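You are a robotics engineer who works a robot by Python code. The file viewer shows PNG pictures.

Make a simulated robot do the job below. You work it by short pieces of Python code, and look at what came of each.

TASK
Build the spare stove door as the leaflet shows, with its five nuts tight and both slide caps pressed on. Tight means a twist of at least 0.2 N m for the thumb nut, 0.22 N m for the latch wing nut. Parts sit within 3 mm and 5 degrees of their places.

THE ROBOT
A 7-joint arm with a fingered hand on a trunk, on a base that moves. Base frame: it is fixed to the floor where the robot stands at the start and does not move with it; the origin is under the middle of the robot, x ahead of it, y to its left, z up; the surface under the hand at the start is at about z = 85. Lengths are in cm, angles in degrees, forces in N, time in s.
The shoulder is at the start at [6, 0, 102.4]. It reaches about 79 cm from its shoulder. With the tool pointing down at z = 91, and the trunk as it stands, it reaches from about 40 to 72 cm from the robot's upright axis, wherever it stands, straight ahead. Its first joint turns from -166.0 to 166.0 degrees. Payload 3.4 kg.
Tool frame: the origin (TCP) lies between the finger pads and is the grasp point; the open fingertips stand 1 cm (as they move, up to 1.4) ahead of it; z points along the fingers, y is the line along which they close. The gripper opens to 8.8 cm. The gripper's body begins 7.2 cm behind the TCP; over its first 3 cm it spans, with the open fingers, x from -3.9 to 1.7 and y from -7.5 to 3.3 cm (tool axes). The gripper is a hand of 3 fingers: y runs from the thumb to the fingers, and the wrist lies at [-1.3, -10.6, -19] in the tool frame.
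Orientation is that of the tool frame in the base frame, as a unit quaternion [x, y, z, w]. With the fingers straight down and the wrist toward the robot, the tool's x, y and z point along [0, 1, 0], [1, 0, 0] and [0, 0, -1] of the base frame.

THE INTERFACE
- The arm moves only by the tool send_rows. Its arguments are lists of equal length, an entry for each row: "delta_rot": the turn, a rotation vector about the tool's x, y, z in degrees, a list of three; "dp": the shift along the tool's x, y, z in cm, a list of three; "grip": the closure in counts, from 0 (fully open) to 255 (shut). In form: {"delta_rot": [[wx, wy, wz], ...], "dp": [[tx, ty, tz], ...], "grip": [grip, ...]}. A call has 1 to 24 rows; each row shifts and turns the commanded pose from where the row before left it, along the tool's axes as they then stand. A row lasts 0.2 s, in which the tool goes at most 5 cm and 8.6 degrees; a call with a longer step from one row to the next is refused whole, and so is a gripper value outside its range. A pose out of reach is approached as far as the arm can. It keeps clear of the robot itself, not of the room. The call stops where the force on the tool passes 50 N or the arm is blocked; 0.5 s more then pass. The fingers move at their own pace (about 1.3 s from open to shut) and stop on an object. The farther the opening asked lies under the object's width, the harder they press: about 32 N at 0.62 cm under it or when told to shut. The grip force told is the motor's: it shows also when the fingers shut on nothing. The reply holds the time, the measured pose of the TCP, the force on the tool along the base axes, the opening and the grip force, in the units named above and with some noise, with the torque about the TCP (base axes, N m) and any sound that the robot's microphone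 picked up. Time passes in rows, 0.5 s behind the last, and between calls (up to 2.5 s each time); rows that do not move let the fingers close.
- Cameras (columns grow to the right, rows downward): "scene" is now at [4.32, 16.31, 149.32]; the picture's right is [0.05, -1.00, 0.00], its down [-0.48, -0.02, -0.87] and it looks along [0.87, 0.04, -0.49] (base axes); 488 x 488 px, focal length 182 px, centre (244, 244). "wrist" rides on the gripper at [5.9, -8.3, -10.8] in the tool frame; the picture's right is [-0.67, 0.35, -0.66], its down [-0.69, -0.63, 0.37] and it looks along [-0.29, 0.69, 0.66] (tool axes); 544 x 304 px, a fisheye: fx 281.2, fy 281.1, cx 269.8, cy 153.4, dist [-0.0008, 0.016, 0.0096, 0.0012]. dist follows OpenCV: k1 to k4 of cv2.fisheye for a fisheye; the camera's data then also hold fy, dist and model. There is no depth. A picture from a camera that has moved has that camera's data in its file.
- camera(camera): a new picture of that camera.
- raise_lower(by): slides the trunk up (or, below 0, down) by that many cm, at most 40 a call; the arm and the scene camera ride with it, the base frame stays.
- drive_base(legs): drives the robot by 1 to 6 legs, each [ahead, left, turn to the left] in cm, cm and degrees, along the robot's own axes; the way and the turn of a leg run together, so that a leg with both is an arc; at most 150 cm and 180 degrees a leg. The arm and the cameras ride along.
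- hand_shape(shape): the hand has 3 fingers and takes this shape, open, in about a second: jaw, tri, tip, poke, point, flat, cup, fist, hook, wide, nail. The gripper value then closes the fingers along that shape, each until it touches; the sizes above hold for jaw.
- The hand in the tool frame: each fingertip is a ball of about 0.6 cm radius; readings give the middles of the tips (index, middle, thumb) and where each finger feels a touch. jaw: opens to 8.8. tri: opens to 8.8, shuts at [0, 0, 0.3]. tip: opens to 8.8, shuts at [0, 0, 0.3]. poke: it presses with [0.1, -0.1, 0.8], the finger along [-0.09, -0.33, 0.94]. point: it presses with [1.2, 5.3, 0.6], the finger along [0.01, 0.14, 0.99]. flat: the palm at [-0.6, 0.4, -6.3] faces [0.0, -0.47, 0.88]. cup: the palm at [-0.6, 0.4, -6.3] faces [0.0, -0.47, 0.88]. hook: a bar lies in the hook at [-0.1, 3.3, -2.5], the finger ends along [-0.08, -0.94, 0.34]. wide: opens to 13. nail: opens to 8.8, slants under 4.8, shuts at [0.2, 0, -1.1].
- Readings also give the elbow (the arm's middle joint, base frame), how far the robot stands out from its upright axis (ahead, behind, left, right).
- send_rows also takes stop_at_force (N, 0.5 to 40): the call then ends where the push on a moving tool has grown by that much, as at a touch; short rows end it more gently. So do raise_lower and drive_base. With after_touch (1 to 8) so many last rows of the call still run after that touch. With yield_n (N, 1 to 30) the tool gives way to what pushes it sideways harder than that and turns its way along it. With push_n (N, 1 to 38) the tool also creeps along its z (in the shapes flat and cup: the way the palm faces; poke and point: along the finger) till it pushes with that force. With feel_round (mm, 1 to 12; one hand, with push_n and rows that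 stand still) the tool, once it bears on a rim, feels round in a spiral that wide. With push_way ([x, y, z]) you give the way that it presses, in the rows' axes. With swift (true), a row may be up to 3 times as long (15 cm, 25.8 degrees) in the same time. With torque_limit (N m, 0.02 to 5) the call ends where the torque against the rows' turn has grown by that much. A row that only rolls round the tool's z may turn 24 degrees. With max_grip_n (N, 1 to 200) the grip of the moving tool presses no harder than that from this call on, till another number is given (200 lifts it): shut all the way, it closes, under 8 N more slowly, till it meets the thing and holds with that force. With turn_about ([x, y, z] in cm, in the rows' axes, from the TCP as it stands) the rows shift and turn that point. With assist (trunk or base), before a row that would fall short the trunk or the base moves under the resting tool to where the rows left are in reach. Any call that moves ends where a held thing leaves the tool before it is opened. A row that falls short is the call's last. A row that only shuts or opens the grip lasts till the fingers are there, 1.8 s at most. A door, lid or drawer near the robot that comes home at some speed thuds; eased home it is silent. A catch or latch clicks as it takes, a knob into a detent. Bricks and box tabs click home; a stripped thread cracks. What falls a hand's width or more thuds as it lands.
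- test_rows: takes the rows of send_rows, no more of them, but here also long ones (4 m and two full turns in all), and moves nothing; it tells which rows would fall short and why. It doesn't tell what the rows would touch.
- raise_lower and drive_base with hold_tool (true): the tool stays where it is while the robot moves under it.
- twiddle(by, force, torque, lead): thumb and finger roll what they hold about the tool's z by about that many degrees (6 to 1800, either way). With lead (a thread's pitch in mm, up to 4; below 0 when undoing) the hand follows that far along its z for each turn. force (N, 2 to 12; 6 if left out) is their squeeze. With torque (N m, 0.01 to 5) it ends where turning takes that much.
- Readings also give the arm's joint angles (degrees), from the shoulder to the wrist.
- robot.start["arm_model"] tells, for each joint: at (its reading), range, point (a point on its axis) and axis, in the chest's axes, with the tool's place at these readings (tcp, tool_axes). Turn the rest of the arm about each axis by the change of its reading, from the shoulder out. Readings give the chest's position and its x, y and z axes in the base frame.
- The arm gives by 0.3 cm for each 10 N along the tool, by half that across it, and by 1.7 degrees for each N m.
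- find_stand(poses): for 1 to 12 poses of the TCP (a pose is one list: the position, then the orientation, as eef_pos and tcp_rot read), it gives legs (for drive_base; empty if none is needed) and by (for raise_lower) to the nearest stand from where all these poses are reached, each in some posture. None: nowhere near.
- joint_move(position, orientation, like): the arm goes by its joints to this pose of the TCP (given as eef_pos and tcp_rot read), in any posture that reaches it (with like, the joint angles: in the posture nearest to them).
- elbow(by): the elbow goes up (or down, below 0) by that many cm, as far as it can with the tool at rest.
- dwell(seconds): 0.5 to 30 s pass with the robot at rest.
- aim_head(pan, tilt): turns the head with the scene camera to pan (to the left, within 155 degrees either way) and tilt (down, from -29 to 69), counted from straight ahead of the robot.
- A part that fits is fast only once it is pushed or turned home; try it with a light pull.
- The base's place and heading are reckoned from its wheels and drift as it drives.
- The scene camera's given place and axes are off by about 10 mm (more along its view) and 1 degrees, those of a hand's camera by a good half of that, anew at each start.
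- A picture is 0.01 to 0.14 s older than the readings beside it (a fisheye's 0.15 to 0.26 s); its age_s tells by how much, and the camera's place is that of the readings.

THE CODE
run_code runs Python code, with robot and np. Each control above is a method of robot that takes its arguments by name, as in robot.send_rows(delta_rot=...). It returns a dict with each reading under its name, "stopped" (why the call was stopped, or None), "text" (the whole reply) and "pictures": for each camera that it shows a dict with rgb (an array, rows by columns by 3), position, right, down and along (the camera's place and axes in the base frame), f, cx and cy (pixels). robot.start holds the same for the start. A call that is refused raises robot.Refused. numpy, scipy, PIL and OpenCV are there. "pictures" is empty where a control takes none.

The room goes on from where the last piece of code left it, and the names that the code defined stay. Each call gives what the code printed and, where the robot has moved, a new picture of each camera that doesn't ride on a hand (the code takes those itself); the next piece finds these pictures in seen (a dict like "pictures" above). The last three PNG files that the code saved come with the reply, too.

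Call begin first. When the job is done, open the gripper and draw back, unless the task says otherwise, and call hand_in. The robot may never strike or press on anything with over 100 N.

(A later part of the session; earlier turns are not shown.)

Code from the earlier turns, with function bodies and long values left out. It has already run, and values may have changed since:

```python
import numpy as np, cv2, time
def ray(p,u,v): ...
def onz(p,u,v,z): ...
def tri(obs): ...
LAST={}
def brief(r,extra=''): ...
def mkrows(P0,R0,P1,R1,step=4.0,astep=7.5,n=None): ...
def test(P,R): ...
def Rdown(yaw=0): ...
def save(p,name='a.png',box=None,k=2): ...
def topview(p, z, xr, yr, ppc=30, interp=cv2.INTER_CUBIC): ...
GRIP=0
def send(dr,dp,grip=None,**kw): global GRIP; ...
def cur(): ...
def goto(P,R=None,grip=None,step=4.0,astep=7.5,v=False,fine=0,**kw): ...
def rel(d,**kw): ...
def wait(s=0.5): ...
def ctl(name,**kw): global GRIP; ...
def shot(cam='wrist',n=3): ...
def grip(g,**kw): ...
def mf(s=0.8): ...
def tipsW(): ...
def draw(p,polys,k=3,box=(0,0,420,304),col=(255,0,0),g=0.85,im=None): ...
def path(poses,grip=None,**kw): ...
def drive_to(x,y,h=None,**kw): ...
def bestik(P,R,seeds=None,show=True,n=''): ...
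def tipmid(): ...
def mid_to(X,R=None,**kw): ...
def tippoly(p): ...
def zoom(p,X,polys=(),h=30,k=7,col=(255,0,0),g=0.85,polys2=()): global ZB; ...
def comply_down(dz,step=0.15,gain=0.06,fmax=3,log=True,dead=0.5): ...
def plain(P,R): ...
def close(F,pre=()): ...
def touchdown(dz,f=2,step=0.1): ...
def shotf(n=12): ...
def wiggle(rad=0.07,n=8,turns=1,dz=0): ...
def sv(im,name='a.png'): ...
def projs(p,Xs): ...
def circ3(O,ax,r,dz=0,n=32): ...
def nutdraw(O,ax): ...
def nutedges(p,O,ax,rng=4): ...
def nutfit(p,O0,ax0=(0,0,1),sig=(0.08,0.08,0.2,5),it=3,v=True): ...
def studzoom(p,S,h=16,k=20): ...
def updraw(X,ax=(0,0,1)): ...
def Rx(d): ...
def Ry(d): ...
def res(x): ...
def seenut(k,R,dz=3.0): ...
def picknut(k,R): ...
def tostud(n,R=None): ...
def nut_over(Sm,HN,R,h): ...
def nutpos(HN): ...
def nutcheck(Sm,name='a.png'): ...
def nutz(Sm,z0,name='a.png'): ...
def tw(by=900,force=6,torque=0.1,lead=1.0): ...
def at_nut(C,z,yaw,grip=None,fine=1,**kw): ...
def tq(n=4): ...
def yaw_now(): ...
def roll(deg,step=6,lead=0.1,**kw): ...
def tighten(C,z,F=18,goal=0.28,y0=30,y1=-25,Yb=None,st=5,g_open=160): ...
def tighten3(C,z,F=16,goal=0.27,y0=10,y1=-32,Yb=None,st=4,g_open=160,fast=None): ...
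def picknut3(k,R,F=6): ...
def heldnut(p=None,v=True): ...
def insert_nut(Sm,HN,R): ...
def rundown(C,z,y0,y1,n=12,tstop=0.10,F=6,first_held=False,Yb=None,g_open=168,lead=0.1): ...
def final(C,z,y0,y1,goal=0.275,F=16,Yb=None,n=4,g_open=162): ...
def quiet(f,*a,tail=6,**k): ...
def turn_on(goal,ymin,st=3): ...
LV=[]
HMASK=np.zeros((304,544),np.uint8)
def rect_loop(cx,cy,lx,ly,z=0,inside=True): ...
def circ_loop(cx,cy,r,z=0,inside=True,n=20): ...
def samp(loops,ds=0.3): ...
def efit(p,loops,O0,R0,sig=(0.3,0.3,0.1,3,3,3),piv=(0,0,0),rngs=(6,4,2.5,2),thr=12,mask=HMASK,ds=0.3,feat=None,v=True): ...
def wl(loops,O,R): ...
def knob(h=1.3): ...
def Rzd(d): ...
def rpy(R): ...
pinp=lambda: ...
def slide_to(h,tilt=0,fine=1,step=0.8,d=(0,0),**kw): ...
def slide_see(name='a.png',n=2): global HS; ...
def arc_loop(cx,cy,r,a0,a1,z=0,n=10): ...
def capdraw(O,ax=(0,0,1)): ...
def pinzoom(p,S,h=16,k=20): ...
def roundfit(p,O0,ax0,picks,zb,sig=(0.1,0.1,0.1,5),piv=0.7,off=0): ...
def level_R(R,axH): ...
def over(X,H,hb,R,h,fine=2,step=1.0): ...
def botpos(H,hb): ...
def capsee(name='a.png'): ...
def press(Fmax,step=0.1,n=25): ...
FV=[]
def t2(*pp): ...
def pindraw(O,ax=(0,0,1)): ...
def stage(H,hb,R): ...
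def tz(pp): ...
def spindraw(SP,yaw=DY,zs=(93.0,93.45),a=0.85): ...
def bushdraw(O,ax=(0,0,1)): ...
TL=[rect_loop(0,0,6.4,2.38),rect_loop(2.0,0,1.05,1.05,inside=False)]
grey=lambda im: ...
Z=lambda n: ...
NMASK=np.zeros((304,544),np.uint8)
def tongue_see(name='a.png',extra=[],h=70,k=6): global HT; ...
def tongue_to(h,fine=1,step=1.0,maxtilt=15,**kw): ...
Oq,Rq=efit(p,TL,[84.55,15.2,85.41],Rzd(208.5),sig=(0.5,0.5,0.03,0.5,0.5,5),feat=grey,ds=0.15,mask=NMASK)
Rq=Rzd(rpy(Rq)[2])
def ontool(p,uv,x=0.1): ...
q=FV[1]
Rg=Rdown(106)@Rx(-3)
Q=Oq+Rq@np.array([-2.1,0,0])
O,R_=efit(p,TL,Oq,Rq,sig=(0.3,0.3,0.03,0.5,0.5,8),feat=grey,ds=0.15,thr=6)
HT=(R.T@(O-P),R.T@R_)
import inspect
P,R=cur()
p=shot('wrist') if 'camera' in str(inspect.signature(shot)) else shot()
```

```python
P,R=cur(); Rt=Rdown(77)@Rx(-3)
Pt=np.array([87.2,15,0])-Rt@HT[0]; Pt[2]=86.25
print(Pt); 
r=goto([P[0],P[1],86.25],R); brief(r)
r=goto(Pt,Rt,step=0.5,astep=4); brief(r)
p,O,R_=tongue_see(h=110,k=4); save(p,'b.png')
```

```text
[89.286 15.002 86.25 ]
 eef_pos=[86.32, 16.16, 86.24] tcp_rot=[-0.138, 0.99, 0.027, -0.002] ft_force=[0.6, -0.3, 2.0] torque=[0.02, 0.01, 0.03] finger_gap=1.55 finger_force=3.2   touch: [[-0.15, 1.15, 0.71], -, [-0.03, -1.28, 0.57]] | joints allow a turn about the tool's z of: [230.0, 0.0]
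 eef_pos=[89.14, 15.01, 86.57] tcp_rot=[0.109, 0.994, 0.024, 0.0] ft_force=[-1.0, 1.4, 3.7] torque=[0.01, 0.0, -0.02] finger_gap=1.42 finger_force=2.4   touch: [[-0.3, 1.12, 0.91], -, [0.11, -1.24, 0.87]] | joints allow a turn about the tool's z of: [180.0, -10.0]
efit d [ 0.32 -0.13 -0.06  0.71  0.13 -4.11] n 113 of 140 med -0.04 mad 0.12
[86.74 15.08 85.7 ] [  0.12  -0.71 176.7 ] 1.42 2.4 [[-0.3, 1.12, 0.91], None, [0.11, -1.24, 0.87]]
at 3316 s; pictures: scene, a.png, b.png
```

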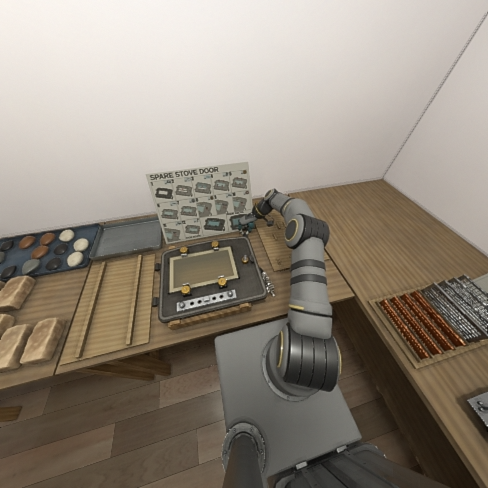

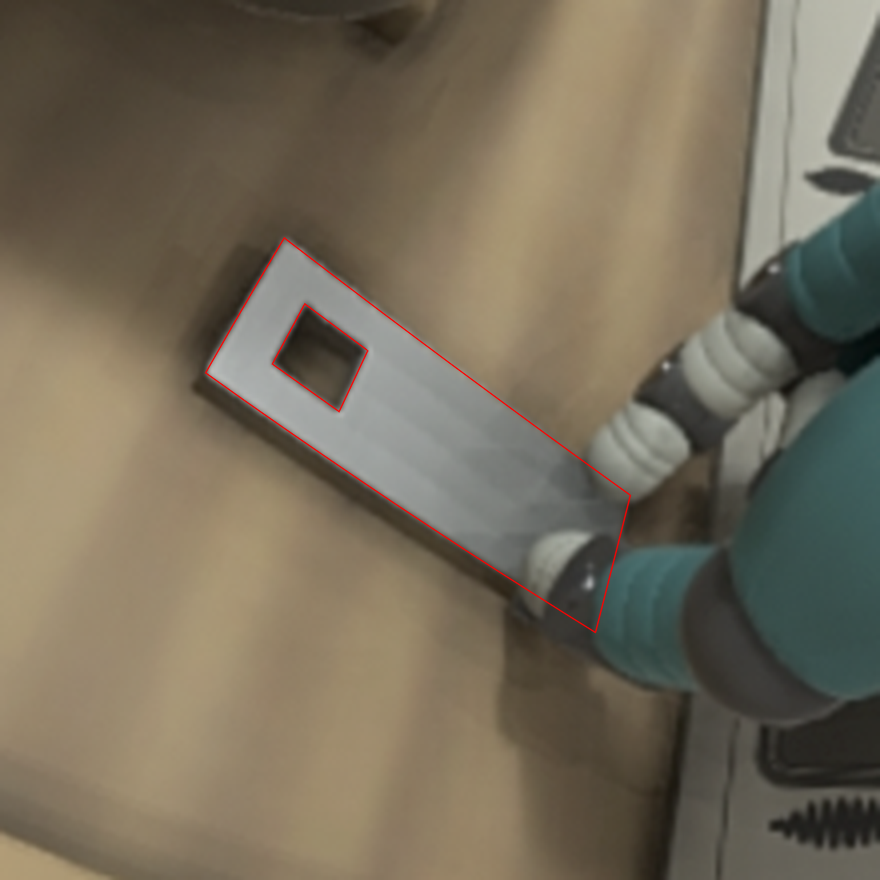

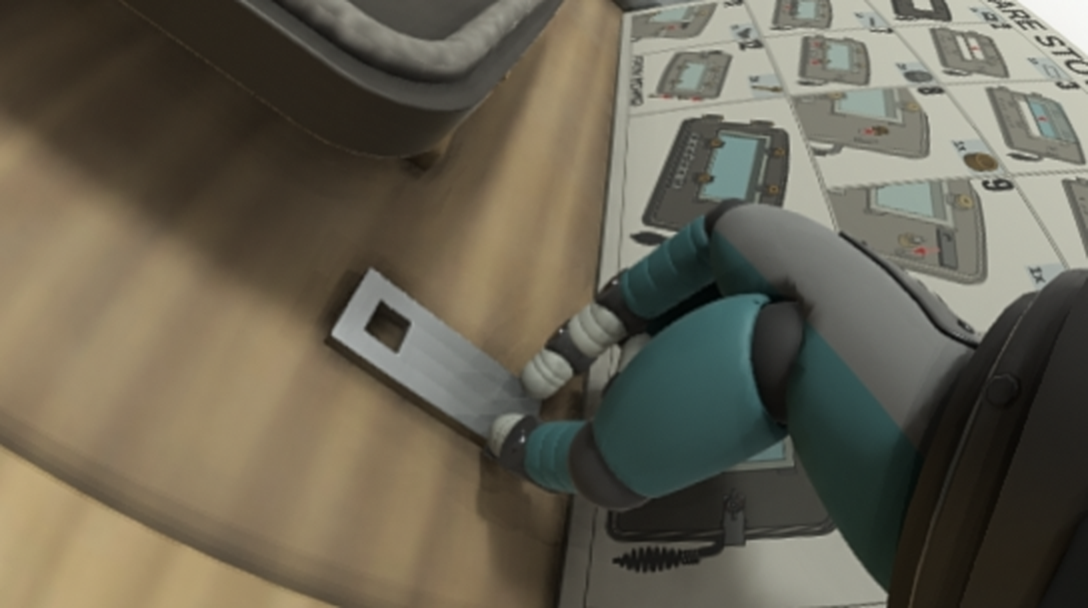

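```python
grip(150); r=rel([0,0,3.0],step=1.0); brief(r)
r=goto([87.0,15,92],Rdown(88),step=1.5); brief(r)
p=shot('wrist',3); O,R_=efit(p,TL,[86.74,15.08,85.44],Rzd(176.7),sig=(0.3,0.3,0.2,1,1,5),feat=grey,ds=0.15,mask=NMASK,rngs=(8,5,3,2),thr=8)
print(O.round(2),rpy(R_)); TO,TR=O,R_
sv(zoom(p,O,wl(TL,O,R_),h=70,k=6),'a.png'); save(p,'b.png')
```

```text
eef_pos=[89.31, 15.1, 89.29] tcp_rot=[0.109, 0.994, 0.024, 0.0] ft_force=[0.8, 0.3, 0.4] torque=[0.02, -0.01, -0.02] finger_gap=3.68 finger_force=0.0   joints allow a turn about the tool's z of: [180.0, -10.0]
 eef_pos=[87.16, 15.07, 92.02] tcp_rot=[0.021, 1.0, 0.0, 0.0] ft_force=[0.7, 0.6, 0.2] torque=[0.02, -0.01, 0.02] finger_gap=3.68 finger_force=0.0   joints allow a turn about the tool's z of: [210.0, -20.0]
efit d [-0.07 -0.12  0.13 -0.49  0.08 -0.69] n 127 of 140 med -0.01 mad 0.1
[86.82 15.19 85.57] [ -0.49   0.08 176.  ]
at 3320 s; pictures: scene, a.png, b.png
```

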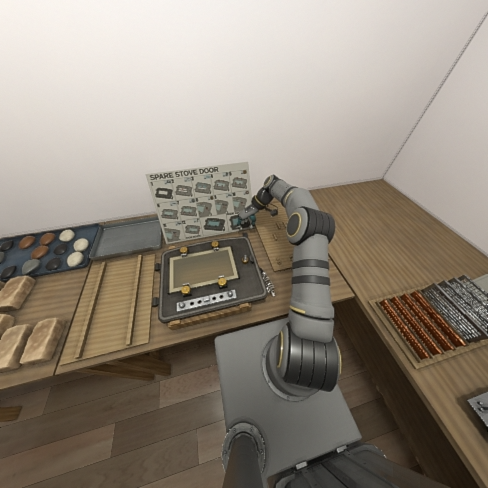

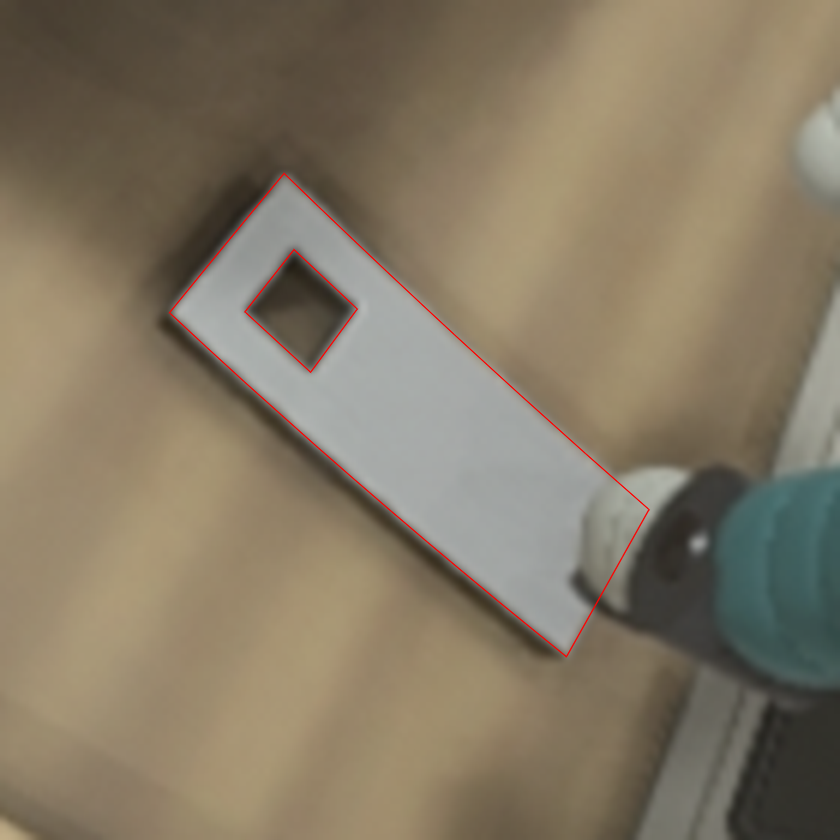

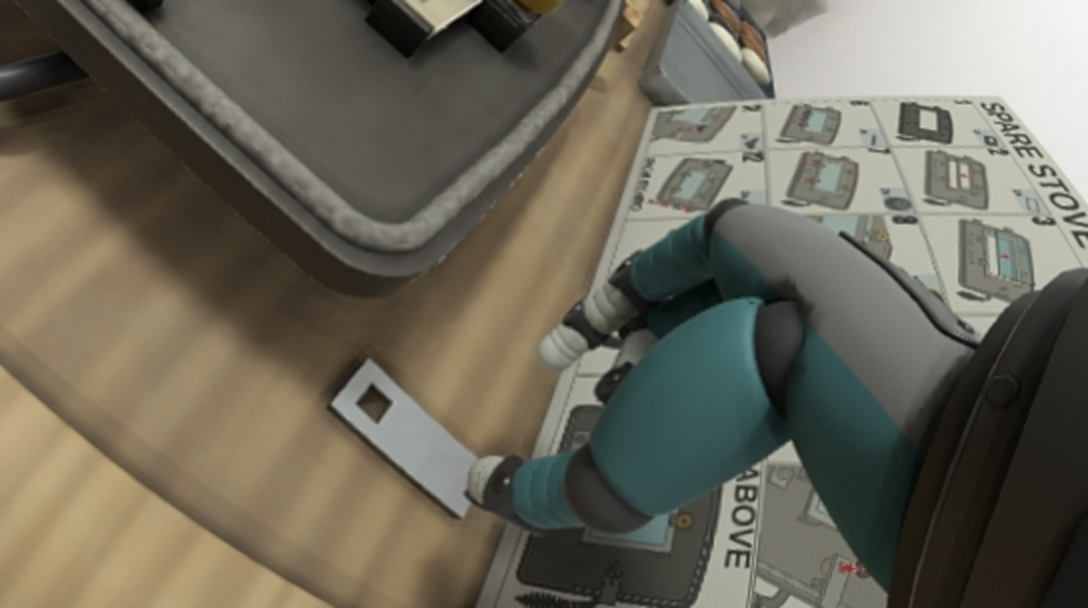

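```python
r=goto([86.5,12,95],Rdown(80),step=2); 
r=goto([88,-2,93],Rdown(0),step=3,fine=1); brief(r)
p=shot('wrist',3); save(p,'b.png')
tv=topview(p,86.8,(82,100),(-16,8),ppc=40); sv(tv,'a.png') if not isinstance(tv,tuple) else print(type(tv))
```

```text
eef_pos=[88.16, -2.07, 93.09] tcp_rot=[0.708, 0.706, -0.003, -0.001] ft_force=[0.6, 0.0, -0.6] torque=[-0.03, 0.0, 0.0] finger_gap=3.68 finger_force=0.1   joints allow a turn about the tool's z of: [110.0, -70.0]
at 3326 s; pictures: scene, b.png, a.png
```

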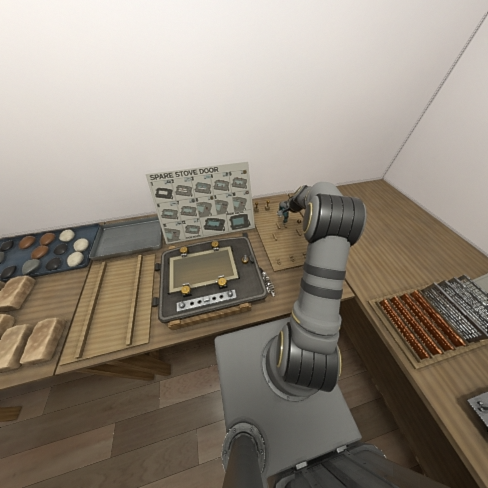

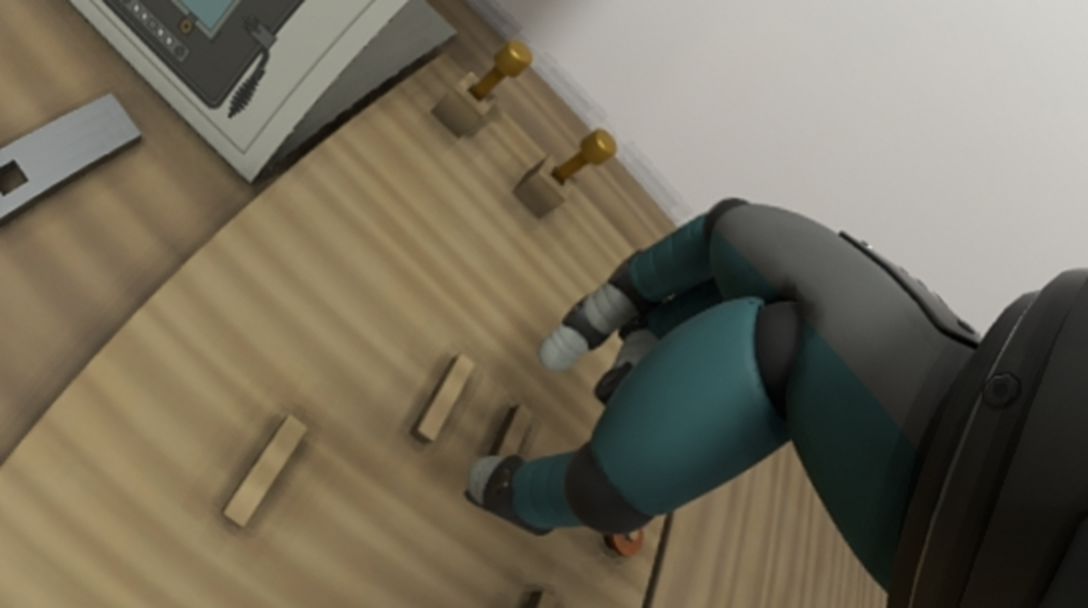

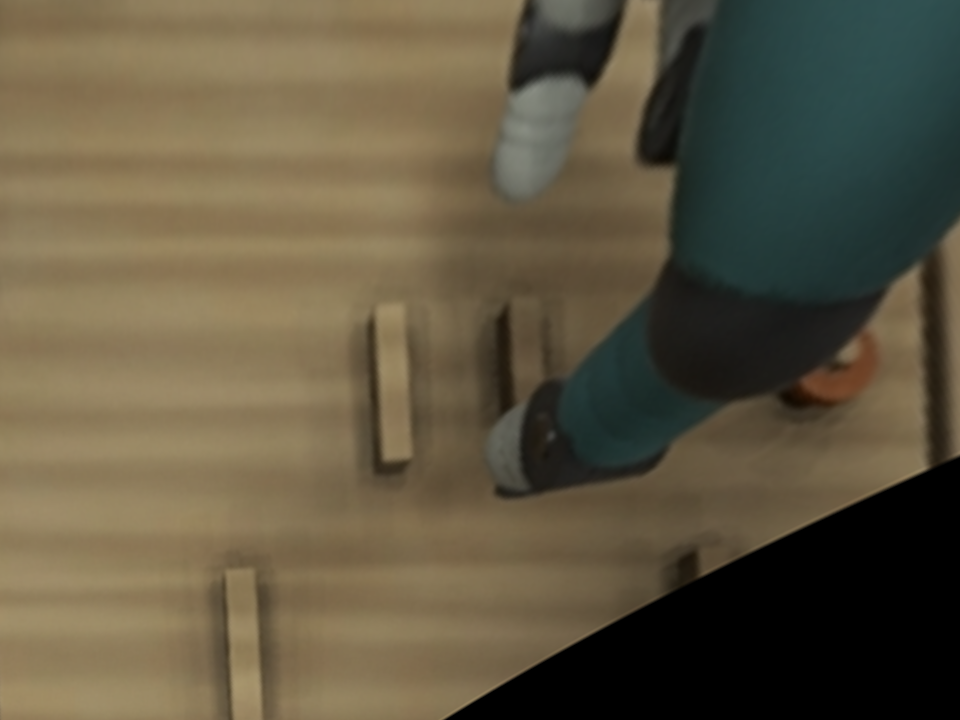

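```python
PV=[p]
r=goto([86.5,8,96],Rdown(60),step=3)
r=goto([87,14.5,95],Rdown(86),step=3)
ctl('hand_shape',shape='nail'); grip(158); 
RN=Rdown(86)@Rx(-2.5)
com=TO+TR@np.array([-0.156,0,0]); 
r=mid_to([com[0],com[1],87.4],RN,step=1.5,fine=2); brief(r); print(tipsW())
p=shot('wrist',3); O,R_=efit(p,TL,[TO[0],TO[1],85.45],TR,sig=(0.3,0.3,0.15,1,1,5),feat=grey,ds=0.15,mask=NMASK,rngs=(8,5,3,2),thr=8)
print(O.round(2),rpy(R_)); 
sv(zoom(p,O,wl(TL,O,R_),h=90,k=5),'a.png'); save(p,'b.png')
```

```text
eef_pos=[86.93, 15.49, 86.36] tcp_rot=[0.037, 0.999, 0.023, 0.002] ft_force=[-0.5, 0.2, -0.1] torque=[0.01, 0.0, 0.01] finger_gap=3.38 finger_force=0.0   joints allow a turn about the tool's z of: [200.0, -20.0]
[[87.11 17.63 87.58]
 [87.74 14.83 90.39]
 [86.8  13.03 87.51]]
efit d [-0.06  0.06 -0.07  0.02 -0.2   0.27] n 103 of 140 med -0.03 mad 0.11
[86.87 15.12 85.38] [ -0.46  -0.12 176.28]
at 3336 s; pictures: scene, a.png, b.png
```

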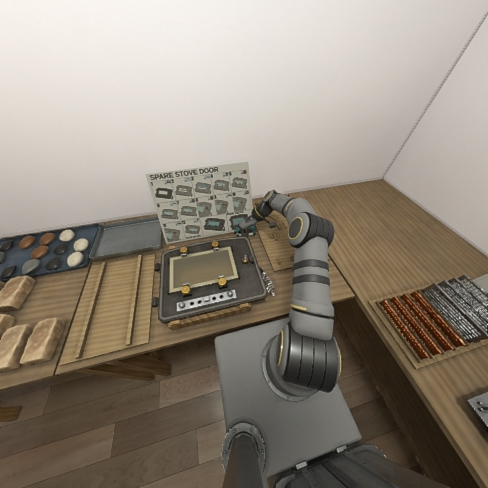

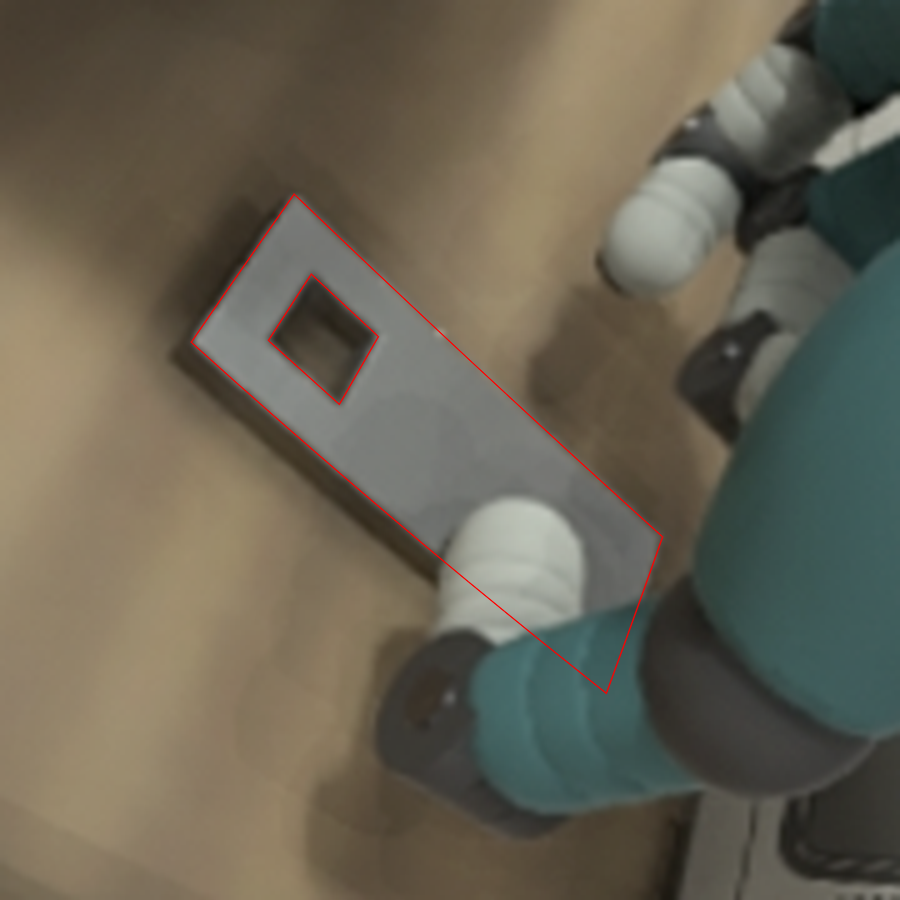

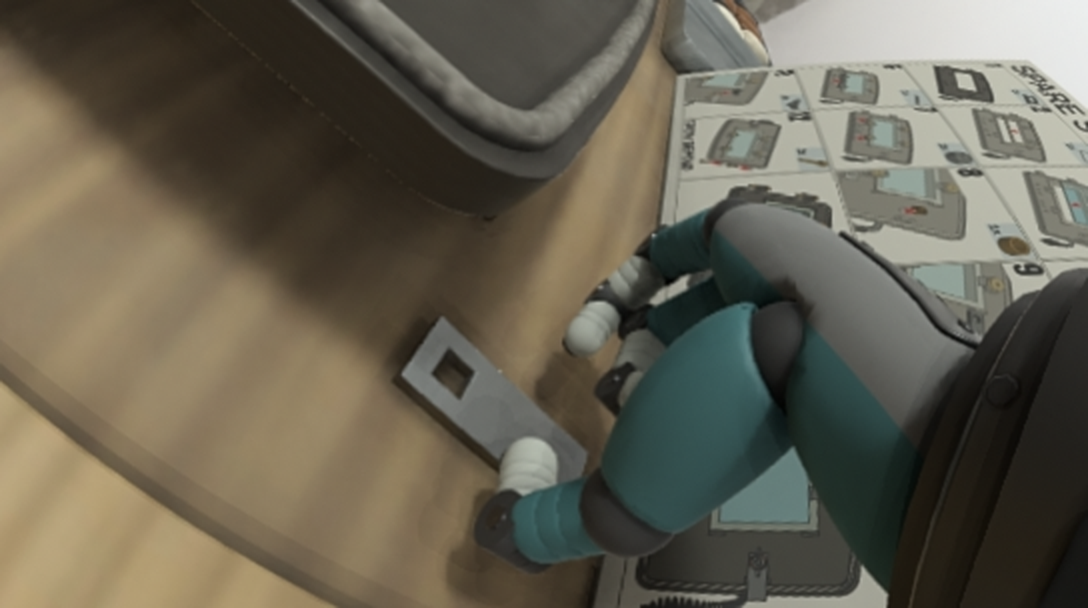

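```python
print(LAST['fingertips'])
TO,TR=O,R_; com=TO+TR@np.array([-0.156,0,0])
tm=tipmid(); tm[0]=0.13
r=goto(np.array([com[0],com[1],86.1])-RN@tm,RN,step=0.7,fine=2); brief(r); print(tipsW())
r=send(Z(4),Z(4),158,push_n=3); brief(r); print(tipsW())
p=shot('wrist',2); save(p,'b.png')
```

```text
[[0.07, 2.32, -1.16], [-0.76, -0.3, -4.09], [0.06, -2.29, -1.29]]
 eef_pos=[87.18, 15.18, 84.87] tcp_rot=[0.033, 0.999, 0.024, -0.002] ft_force=[0.2, 0.4, 1.0] torque=[-0.02, 0.01, 0.01] finger_gap=3.38 finger_force=0.1   joints allow a turn about the tool's z of: [200.0, -20.0]
[[87.25 17.42 86.13]
 [87.89 14.62 88.94]
 [86.94 12.81 86.06]]
 eef_pos=[87.09, 15.27, 84.54] tcp_rot=[0.033, 0.999, 0.024, -0.002] ft_force=[0.7, -1.2, 1.9] torque=[-0.07, 0.0, 0.0] finger_gap=3.39 finger_force=0.0   mean force: [-0.01, -0.32, 0.07] | touch: [-, -, [-0.02, -2.34, -0.44]] | joints allow a turn about the tool's z of: [200.0, -20.0]
[[87.15 17.51 85.77]
 [87.81 14.71 88.57]
 [86.86 12.91 85.68]]
at 3341 s; pictures: scene, b.png
```

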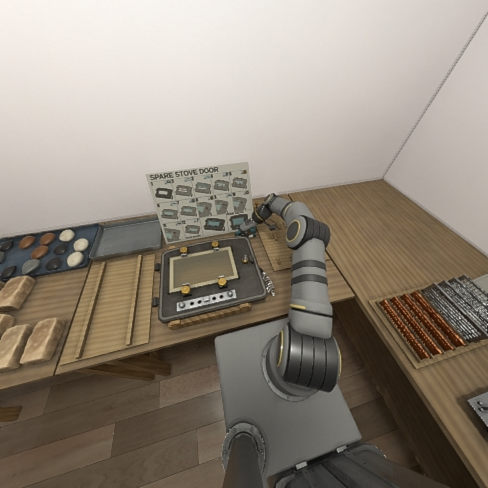

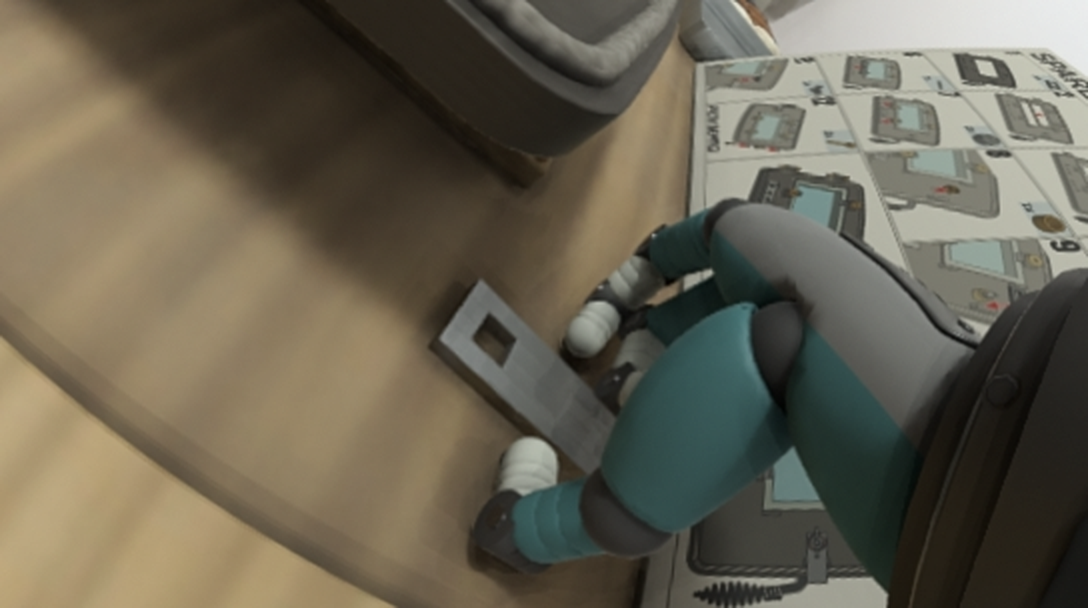

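```python
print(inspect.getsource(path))
r=send(Z(3),Z(3),158,push_n=3); brief(r)
r=send(Z(5),Z(5),255,push_n=3,max_grip_n=5); brief(r); print(tipsW())
if LAST['finger_force']<3: r=send(Z(2),Z(2),255,push_n=3); brief(r)
P,R=cur(); tm=tipmid(); M0=P+R@tm
if 1.9<LAST['finger_gap']<2.9:
    W=[(M0+[0,0,0.8],86),(M0+[0,0,1.6],86),(M0+[0,0,2.4],86)]
    A=M0+[0,0,2.4]; B=np.array([89.6,2.5,A[2]]); C=np.array([91.3,-3.5,A[2]])
    for s in (0.12,0.35,0.62,0.85,1.0): W.append((A+(B-A)*s,86-(8*(s>0.9))))
    for i in range(1,11): s=min(1,i/6); W.append((B+(C-B)*s,78-7.8*i))
    W.append((C-[0,0,0.35],0))
    poses=[(X-(Rdown(y)@Rx(-2.5))@tm,Rdown(y)@Rx(-2.5)) for X,y in W]
    r=path(poses); brief(r); print(tipsW())
    p=shot('wrist',1); save(p,'b.png')
```

```text
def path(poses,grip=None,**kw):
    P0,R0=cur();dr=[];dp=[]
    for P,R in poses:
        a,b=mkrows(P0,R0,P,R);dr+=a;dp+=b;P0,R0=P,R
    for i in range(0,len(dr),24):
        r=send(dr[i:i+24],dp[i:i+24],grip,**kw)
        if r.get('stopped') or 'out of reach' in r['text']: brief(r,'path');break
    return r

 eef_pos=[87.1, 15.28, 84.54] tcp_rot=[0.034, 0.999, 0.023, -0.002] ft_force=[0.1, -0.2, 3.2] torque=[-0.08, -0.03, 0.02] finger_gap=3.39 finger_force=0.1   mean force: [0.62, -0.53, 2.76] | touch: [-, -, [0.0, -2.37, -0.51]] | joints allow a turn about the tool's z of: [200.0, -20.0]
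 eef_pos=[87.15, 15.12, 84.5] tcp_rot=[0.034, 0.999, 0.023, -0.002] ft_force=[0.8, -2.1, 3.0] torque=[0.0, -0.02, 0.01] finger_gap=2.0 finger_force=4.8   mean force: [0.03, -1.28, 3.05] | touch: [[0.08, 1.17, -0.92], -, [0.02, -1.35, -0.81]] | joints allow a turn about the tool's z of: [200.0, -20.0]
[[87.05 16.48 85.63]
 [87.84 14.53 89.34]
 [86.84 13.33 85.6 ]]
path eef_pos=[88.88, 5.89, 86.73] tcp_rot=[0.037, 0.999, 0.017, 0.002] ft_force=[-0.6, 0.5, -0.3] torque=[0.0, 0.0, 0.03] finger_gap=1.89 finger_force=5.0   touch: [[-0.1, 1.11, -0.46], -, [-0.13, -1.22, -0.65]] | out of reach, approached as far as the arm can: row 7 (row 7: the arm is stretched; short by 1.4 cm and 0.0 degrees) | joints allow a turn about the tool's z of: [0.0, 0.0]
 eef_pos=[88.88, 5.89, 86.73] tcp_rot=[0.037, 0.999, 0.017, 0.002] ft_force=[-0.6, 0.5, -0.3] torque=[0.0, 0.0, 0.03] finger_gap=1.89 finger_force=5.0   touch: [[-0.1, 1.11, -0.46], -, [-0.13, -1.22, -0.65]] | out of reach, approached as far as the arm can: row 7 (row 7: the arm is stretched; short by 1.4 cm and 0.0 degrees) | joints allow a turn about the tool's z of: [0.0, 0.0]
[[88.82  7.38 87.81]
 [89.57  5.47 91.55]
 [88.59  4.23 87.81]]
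at 3346 s; pictures: scene, b.png
```

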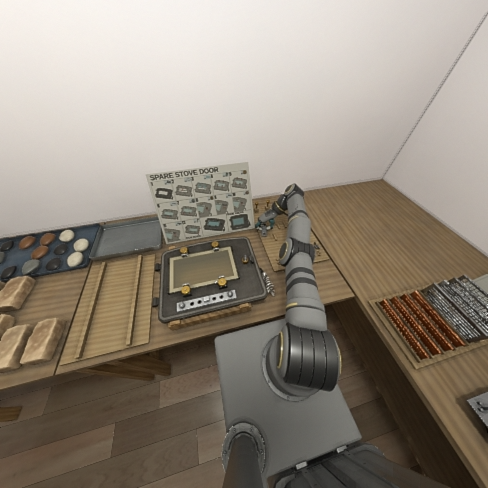

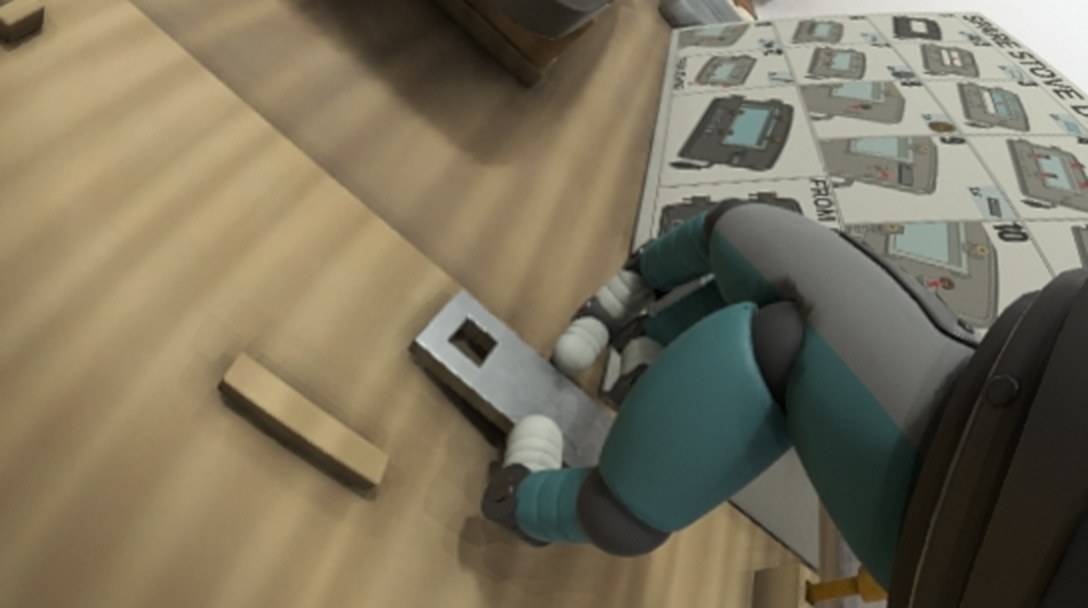

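```python
r=rel([-0.3,0,-1.0],step=0.5); brief(r)
r=send(Z(3),Z(3),255,push_n=3); brief(r); print(tipsW())
r=grip(158); 
p=shot('wrist',3); P,R=cur()
O,R_=efit(p,TL,[P[0]-0.25,P[1]-0.1,86.42],Rzd(176),sig=(0.4,0.4,0.15,1,1,5),feat=grey,ds=0.15,mask=NMASK,rngs=(12,8,5,3,2),thr=8)
print(O.round(2),rpy(R_)); 
sv(zoom(p,O,wl(TL,O,R_),h=90,k=5),'a.png'); print(LAST['text'])
```

```text
eef_pos=[88.61, 5.98, 85.85] tcp_rot=[0.037, 0.999, 0.017, 0.002] ft_force=[-0.7, 0.1, 1.2] torque=[-0.04, 0.0, -0.01] finger_gap=1.87 finger_force=5.2   touch: [[-0.21, 1.06, -0.63], -, [-0.11, -1.28, -0.51]] | joints allow a turn about the tool's z of: [200.0, 0.0]
 eef_pos=[88.62, 5.99, 85.85] tcp_rot=[0.037, 0.999, 0.017, 0.003] ft_force=[-0.6, -0.1, 1.7] torque=[-0.03, 0.02, -0.04] finger_gap=1.9 finger_force=5.1   mean force: [-0.33, 0.11, 2.25] | touch: [[-0.24, 1.1, -0.63], -, [-0.05, -1.35, -0.48]] | joints allow a turn about the tool's z of: [200.0, 0.0]
[[88.53  7.36 86.95]
 [89.27  5.45 90.7 ]
 [88.36  4.16 86.86]]
efit d [ 0.26 -0.13  0.   -0.99 -0.23 -4.48] n 88 of 140 med -0.05 mad 0.2
[88.14  5.96 86.42] [ -0.98  -0.27 171.52]
clock: 3349.4
eef_pos: [88.61, 5.93, 85.81]
tcp_rot: [0.037, 0.999, 0.017, 0.002]
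ft_force: [-0.3, 0.3, 1.2]
mean force: [-0.12, -0.25, 0.36]
torque: [0.03, 0.01, 0.02]
finger_gap: 3.26
finger_force: 0.2
shape: nail
fingertips: [[0.07, 2.19, -0.97], [-0.69, -0.28, -3.94], [0.17, -2.44, -1.11]]
joint angles: [27.0, 79.7, 19.5, 25.7, 18.5, 86.0, -107.5]
elbow: [59.46, 3.86, 109.1]
joints allow a turn about the tool's z of: [200.0, 0.0]
trunk travel left (down, up): [-54.6, 4.4]
robot x, y, heading: [29.66, 13.03, 2.8]
stands out: [64.1, 27.0, 27.0, 27.6]
chest position: [29.13, 13.36, 107.29]
chest axes: [[0.9987, 0.0504, -0.0002], [-0.0504, 0.9987, -0.0001], [0.0002, 0.0001, 1.0]]
head pan, tilt: [-15.1, 50.0]
at 3349 s; pictures: scene, a.png
```

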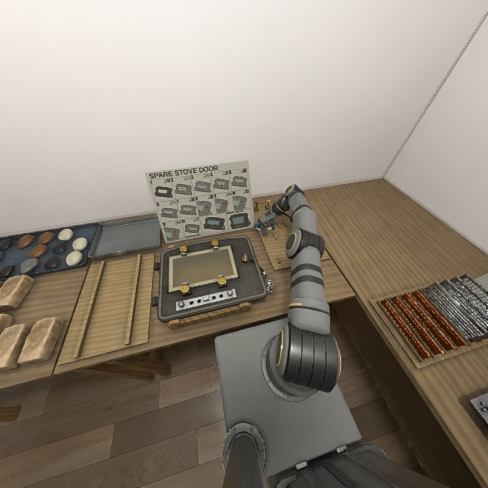

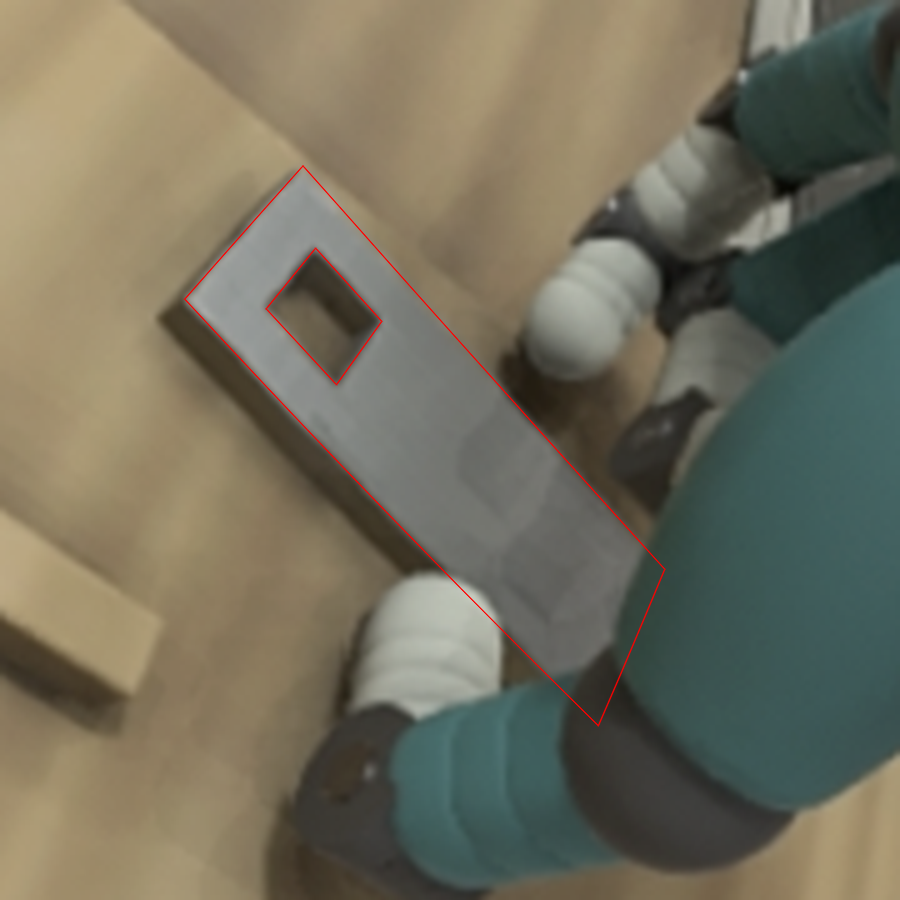

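```python
TO,TR=O,R_; com=TO+TR@np.array([-0.156,0,0])
RN=Rdown(86)@Rx(-2.5); tm=np.array([0.13,0,-1.2])
r=goto(np.array([com[0],com[1],87.0])-RN@tm,RN,step=0.7,fine=1); print(tipsW())
def hop(M0,tm):
    W=[(M0+[0,0,0.7],86),(M0+[0,0,1.45],84)]
    A=M0+[0,0,1.45]; C=np.array([91.3,-3.5,A[2]])
    for i in range(1,11): W.append((A+(C-A)*i/10,84-7.7*i))
    W.append((C-[0,0,0.45],7))
    return [(X-(Rdown(y)@Rx(-2.5))@tm,Rdown(y)@Rx(-2.5)) for X,y in W]
def testpath(poses):
    P0,R0=cur();dr=[];dp=[]
    for P,R in poses:
        a,b=mkrows(P0,R0,P,R);dr+=a;dp+=b;P0,R0=P,R
    return robot.test_rows(delta_rot=[list(map(float,a)) for a in dr],dp=[list(map(float,a)) for a in dp],grip=[GRIP]*len(dr))['text']
print(testpath(hop(np.array([com[0],com[1],86.6]),tm)))
```

```text
[[88.49  8.13 86.85]
 [89.07  5.49 89.71]
 [88.07  3.52 86.79]]
every row is in reach
fingertips at the last pose, as now bent (base frame): [[93.5, -3.3, 87.5], [91.0, -4.4, 90.4], [88.9, -3.8, 87.5]]
at 3351 s; pictures: scene
```

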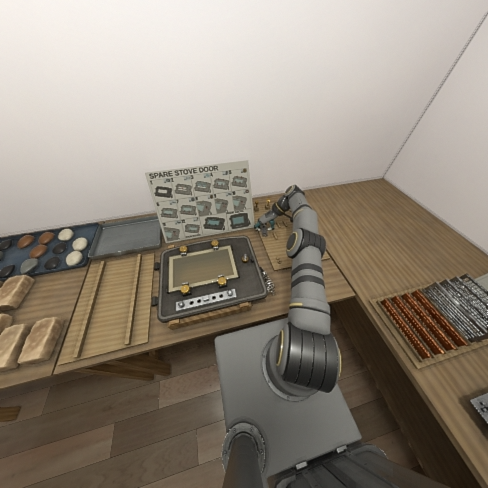

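```python
r=send(Z(5),Z(5),158,push_n=3); brief(r)
r=send(Z(5),Z(5),255,push_n=3,max_grip_n=5); brief(r); print(tipsW())
if LAST['finger_force']<3: r=send(Z(2),Z(2),255,push_n=3); brief(r)
P,R=cur(); tm=tipmid(); M0=P+R@tm
if 1.8<LAST['finger_gap']<2.9:
    r=path(hop(M0,tm)); brief(r); print(tipsW())
    p=shot('wrist',1); save(p,'b.png')
    P,R=cur(); M=P+R@tipmid()
    O,R_=efit(p,TL,[M[0],M[1]+0.15,M[2]-0.2],Rzd(92.5),sig=(0.4,0.4,0.25,6,10,5),feat=grey,ds=0.15,mask=NMASK,rngs=(12,8,5,3,2),thr=8)
    print(O.round(2),rpy(R_)); sv(zoom(p,O,wl(TL,O,R_),h=90,k=5),'a.png')
```

```text
eef_pos=[88.48, 6.0, 85.41] tcp_rot=[0.033, 0.999, 0.022, 0.004] ft_force=[-0.5, -0.1, 3.7] torque=[-0.1, 0.04, -0.02] finger_gap=3.29 finger_force=0.1   mean force: [-0.37, 0.2, 0.54] | touch: [-, -, [0.06, -2.35, -0.51]] | joints allow a turn about the tool's z of: [200.0, 0.0]
 eef_pos=[88.44, 5.96, 85.39] tcp_rot=[0.032, 0.999, 0.021, 0.003] ft_force=[0.7, -1.0, 3.1] torque=[-0.06, 0.03, 0.0] finger_gap=1.96 finger_force=5.4   mean force: [0.49, -0.75, 3.32] | touch: [[0.35, 1.14, -0.99], -, [-0.03, -1.41, -0.71]] | joints allow a turn about the tool's z of: [200.0, 0.0]
[[88.34  7.49 86.5 ]
 [89.05  5.44 89.92]
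 [88.25  4.08 86.53]]
 eef_pos=[91.62, -3.48, 86.54] tcp_rot=[0.664, 0.747, 0.014, 0.014] ft_force=[-1.1, 1.8, 6.1] torque=[-0.02, -0.01, 0.03] finger_gap=1.92 finger_force=4.7   touch: [[-0.09, 1.13, -0.64], -, [0.04, -1.36, -0.61]] | joints allow a turn about the tool's z of: [110.0, -40.0]
[[92.98 -3.23 87.5 ]
 [91.24 -4.38 91.17]
 [89.78 -3.55 87.46]]
efit d [ 0.14  0.01 -0.08 -1.72 -1.13  2.88] n 82 of 140 med 0.03 mad 0.26
[91.36 -3.1  87.2 ] [-1.75 -1.08 95.39]
at 3359 s; pictures: scene, b.png, a.png
```

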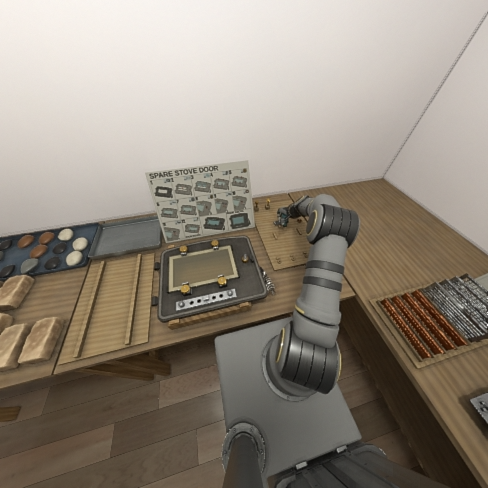

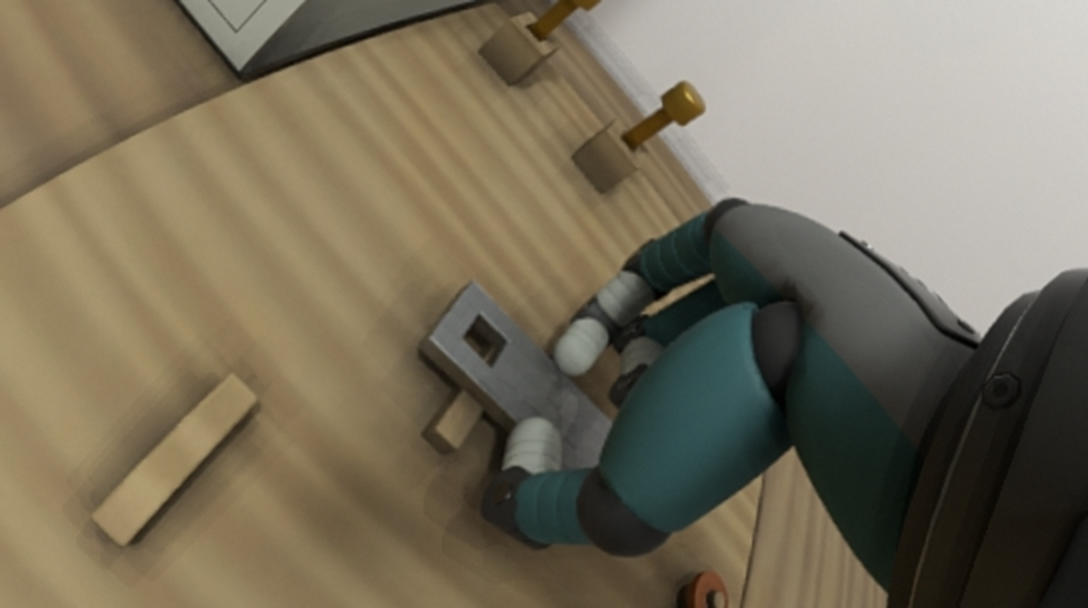

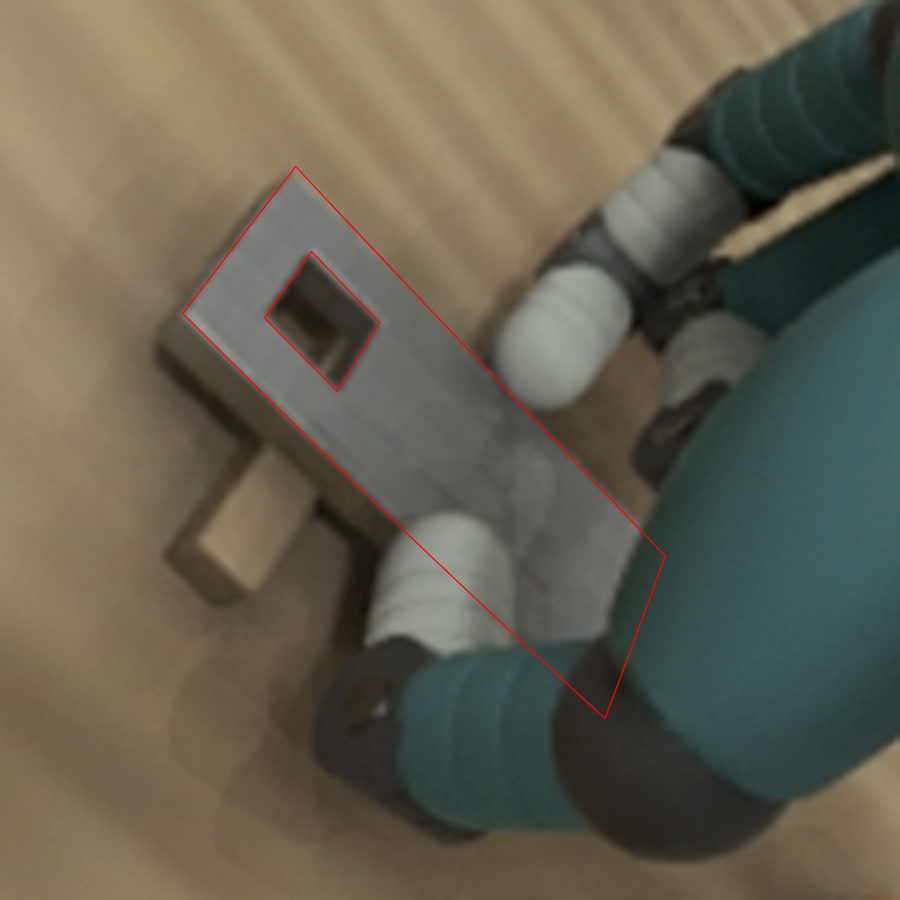

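```python
PV.append(p)
rel([0,0,0.12]); grip(158); r=rel([0,0,4],step=1.0); 
ctl('hand_shape',shape='tri'); grip(165); print(LAST['fingertips'],LAST['finger_gap'])
r=goto([91.0,-3.6,90.5],Rdown(4),fine=1); brief(r)
p=shot('wrist',3); 
O,R_=efit(p,TL,[91.36,-3.1,87.25],Rzd(95),sig=(0.4,0.4,0.25,1,1,5),feat=grey,ds=0.15,mask=HMASK,rngs=(12,8,5,3,2),thr=8)
print(O.round(2),rpy(R_)); sv(zoom(p,O,wl(TL,O,R_),h=90,k=5),'a.png')
sv(topview(p,O[2]-0.4,(86,96),(-9,2),ppc=80),'b.png'); PV.append(p)
```

```text
[[0.7, 2.1, 0.28], [-0.75, 2.12, 0.38], [0.08, -2.17, 0.23]] 3.12
 eef_pos=[90.95, -3.67, 90.46] tcp_rot=[0.683, 0.73, -0.001, -0.001] ft_force=[-0.4, 0.0, 0.2] torque=[0.05, 0.03, -0.01] finger_gap=3.16 finger_force=0.0   joints allow a turn about the tool's z of: [100.0, -50.0]
efit d [-0.03  0.05 -0.02 -0.82 -0.29  0.43] n 95 of 140 med 0.01 mad 0.13
[91.32 -3.14 87.23] [-0.82 -0.29 95.43]
at 3367 s; pictures: scene, a.png, b.png
```

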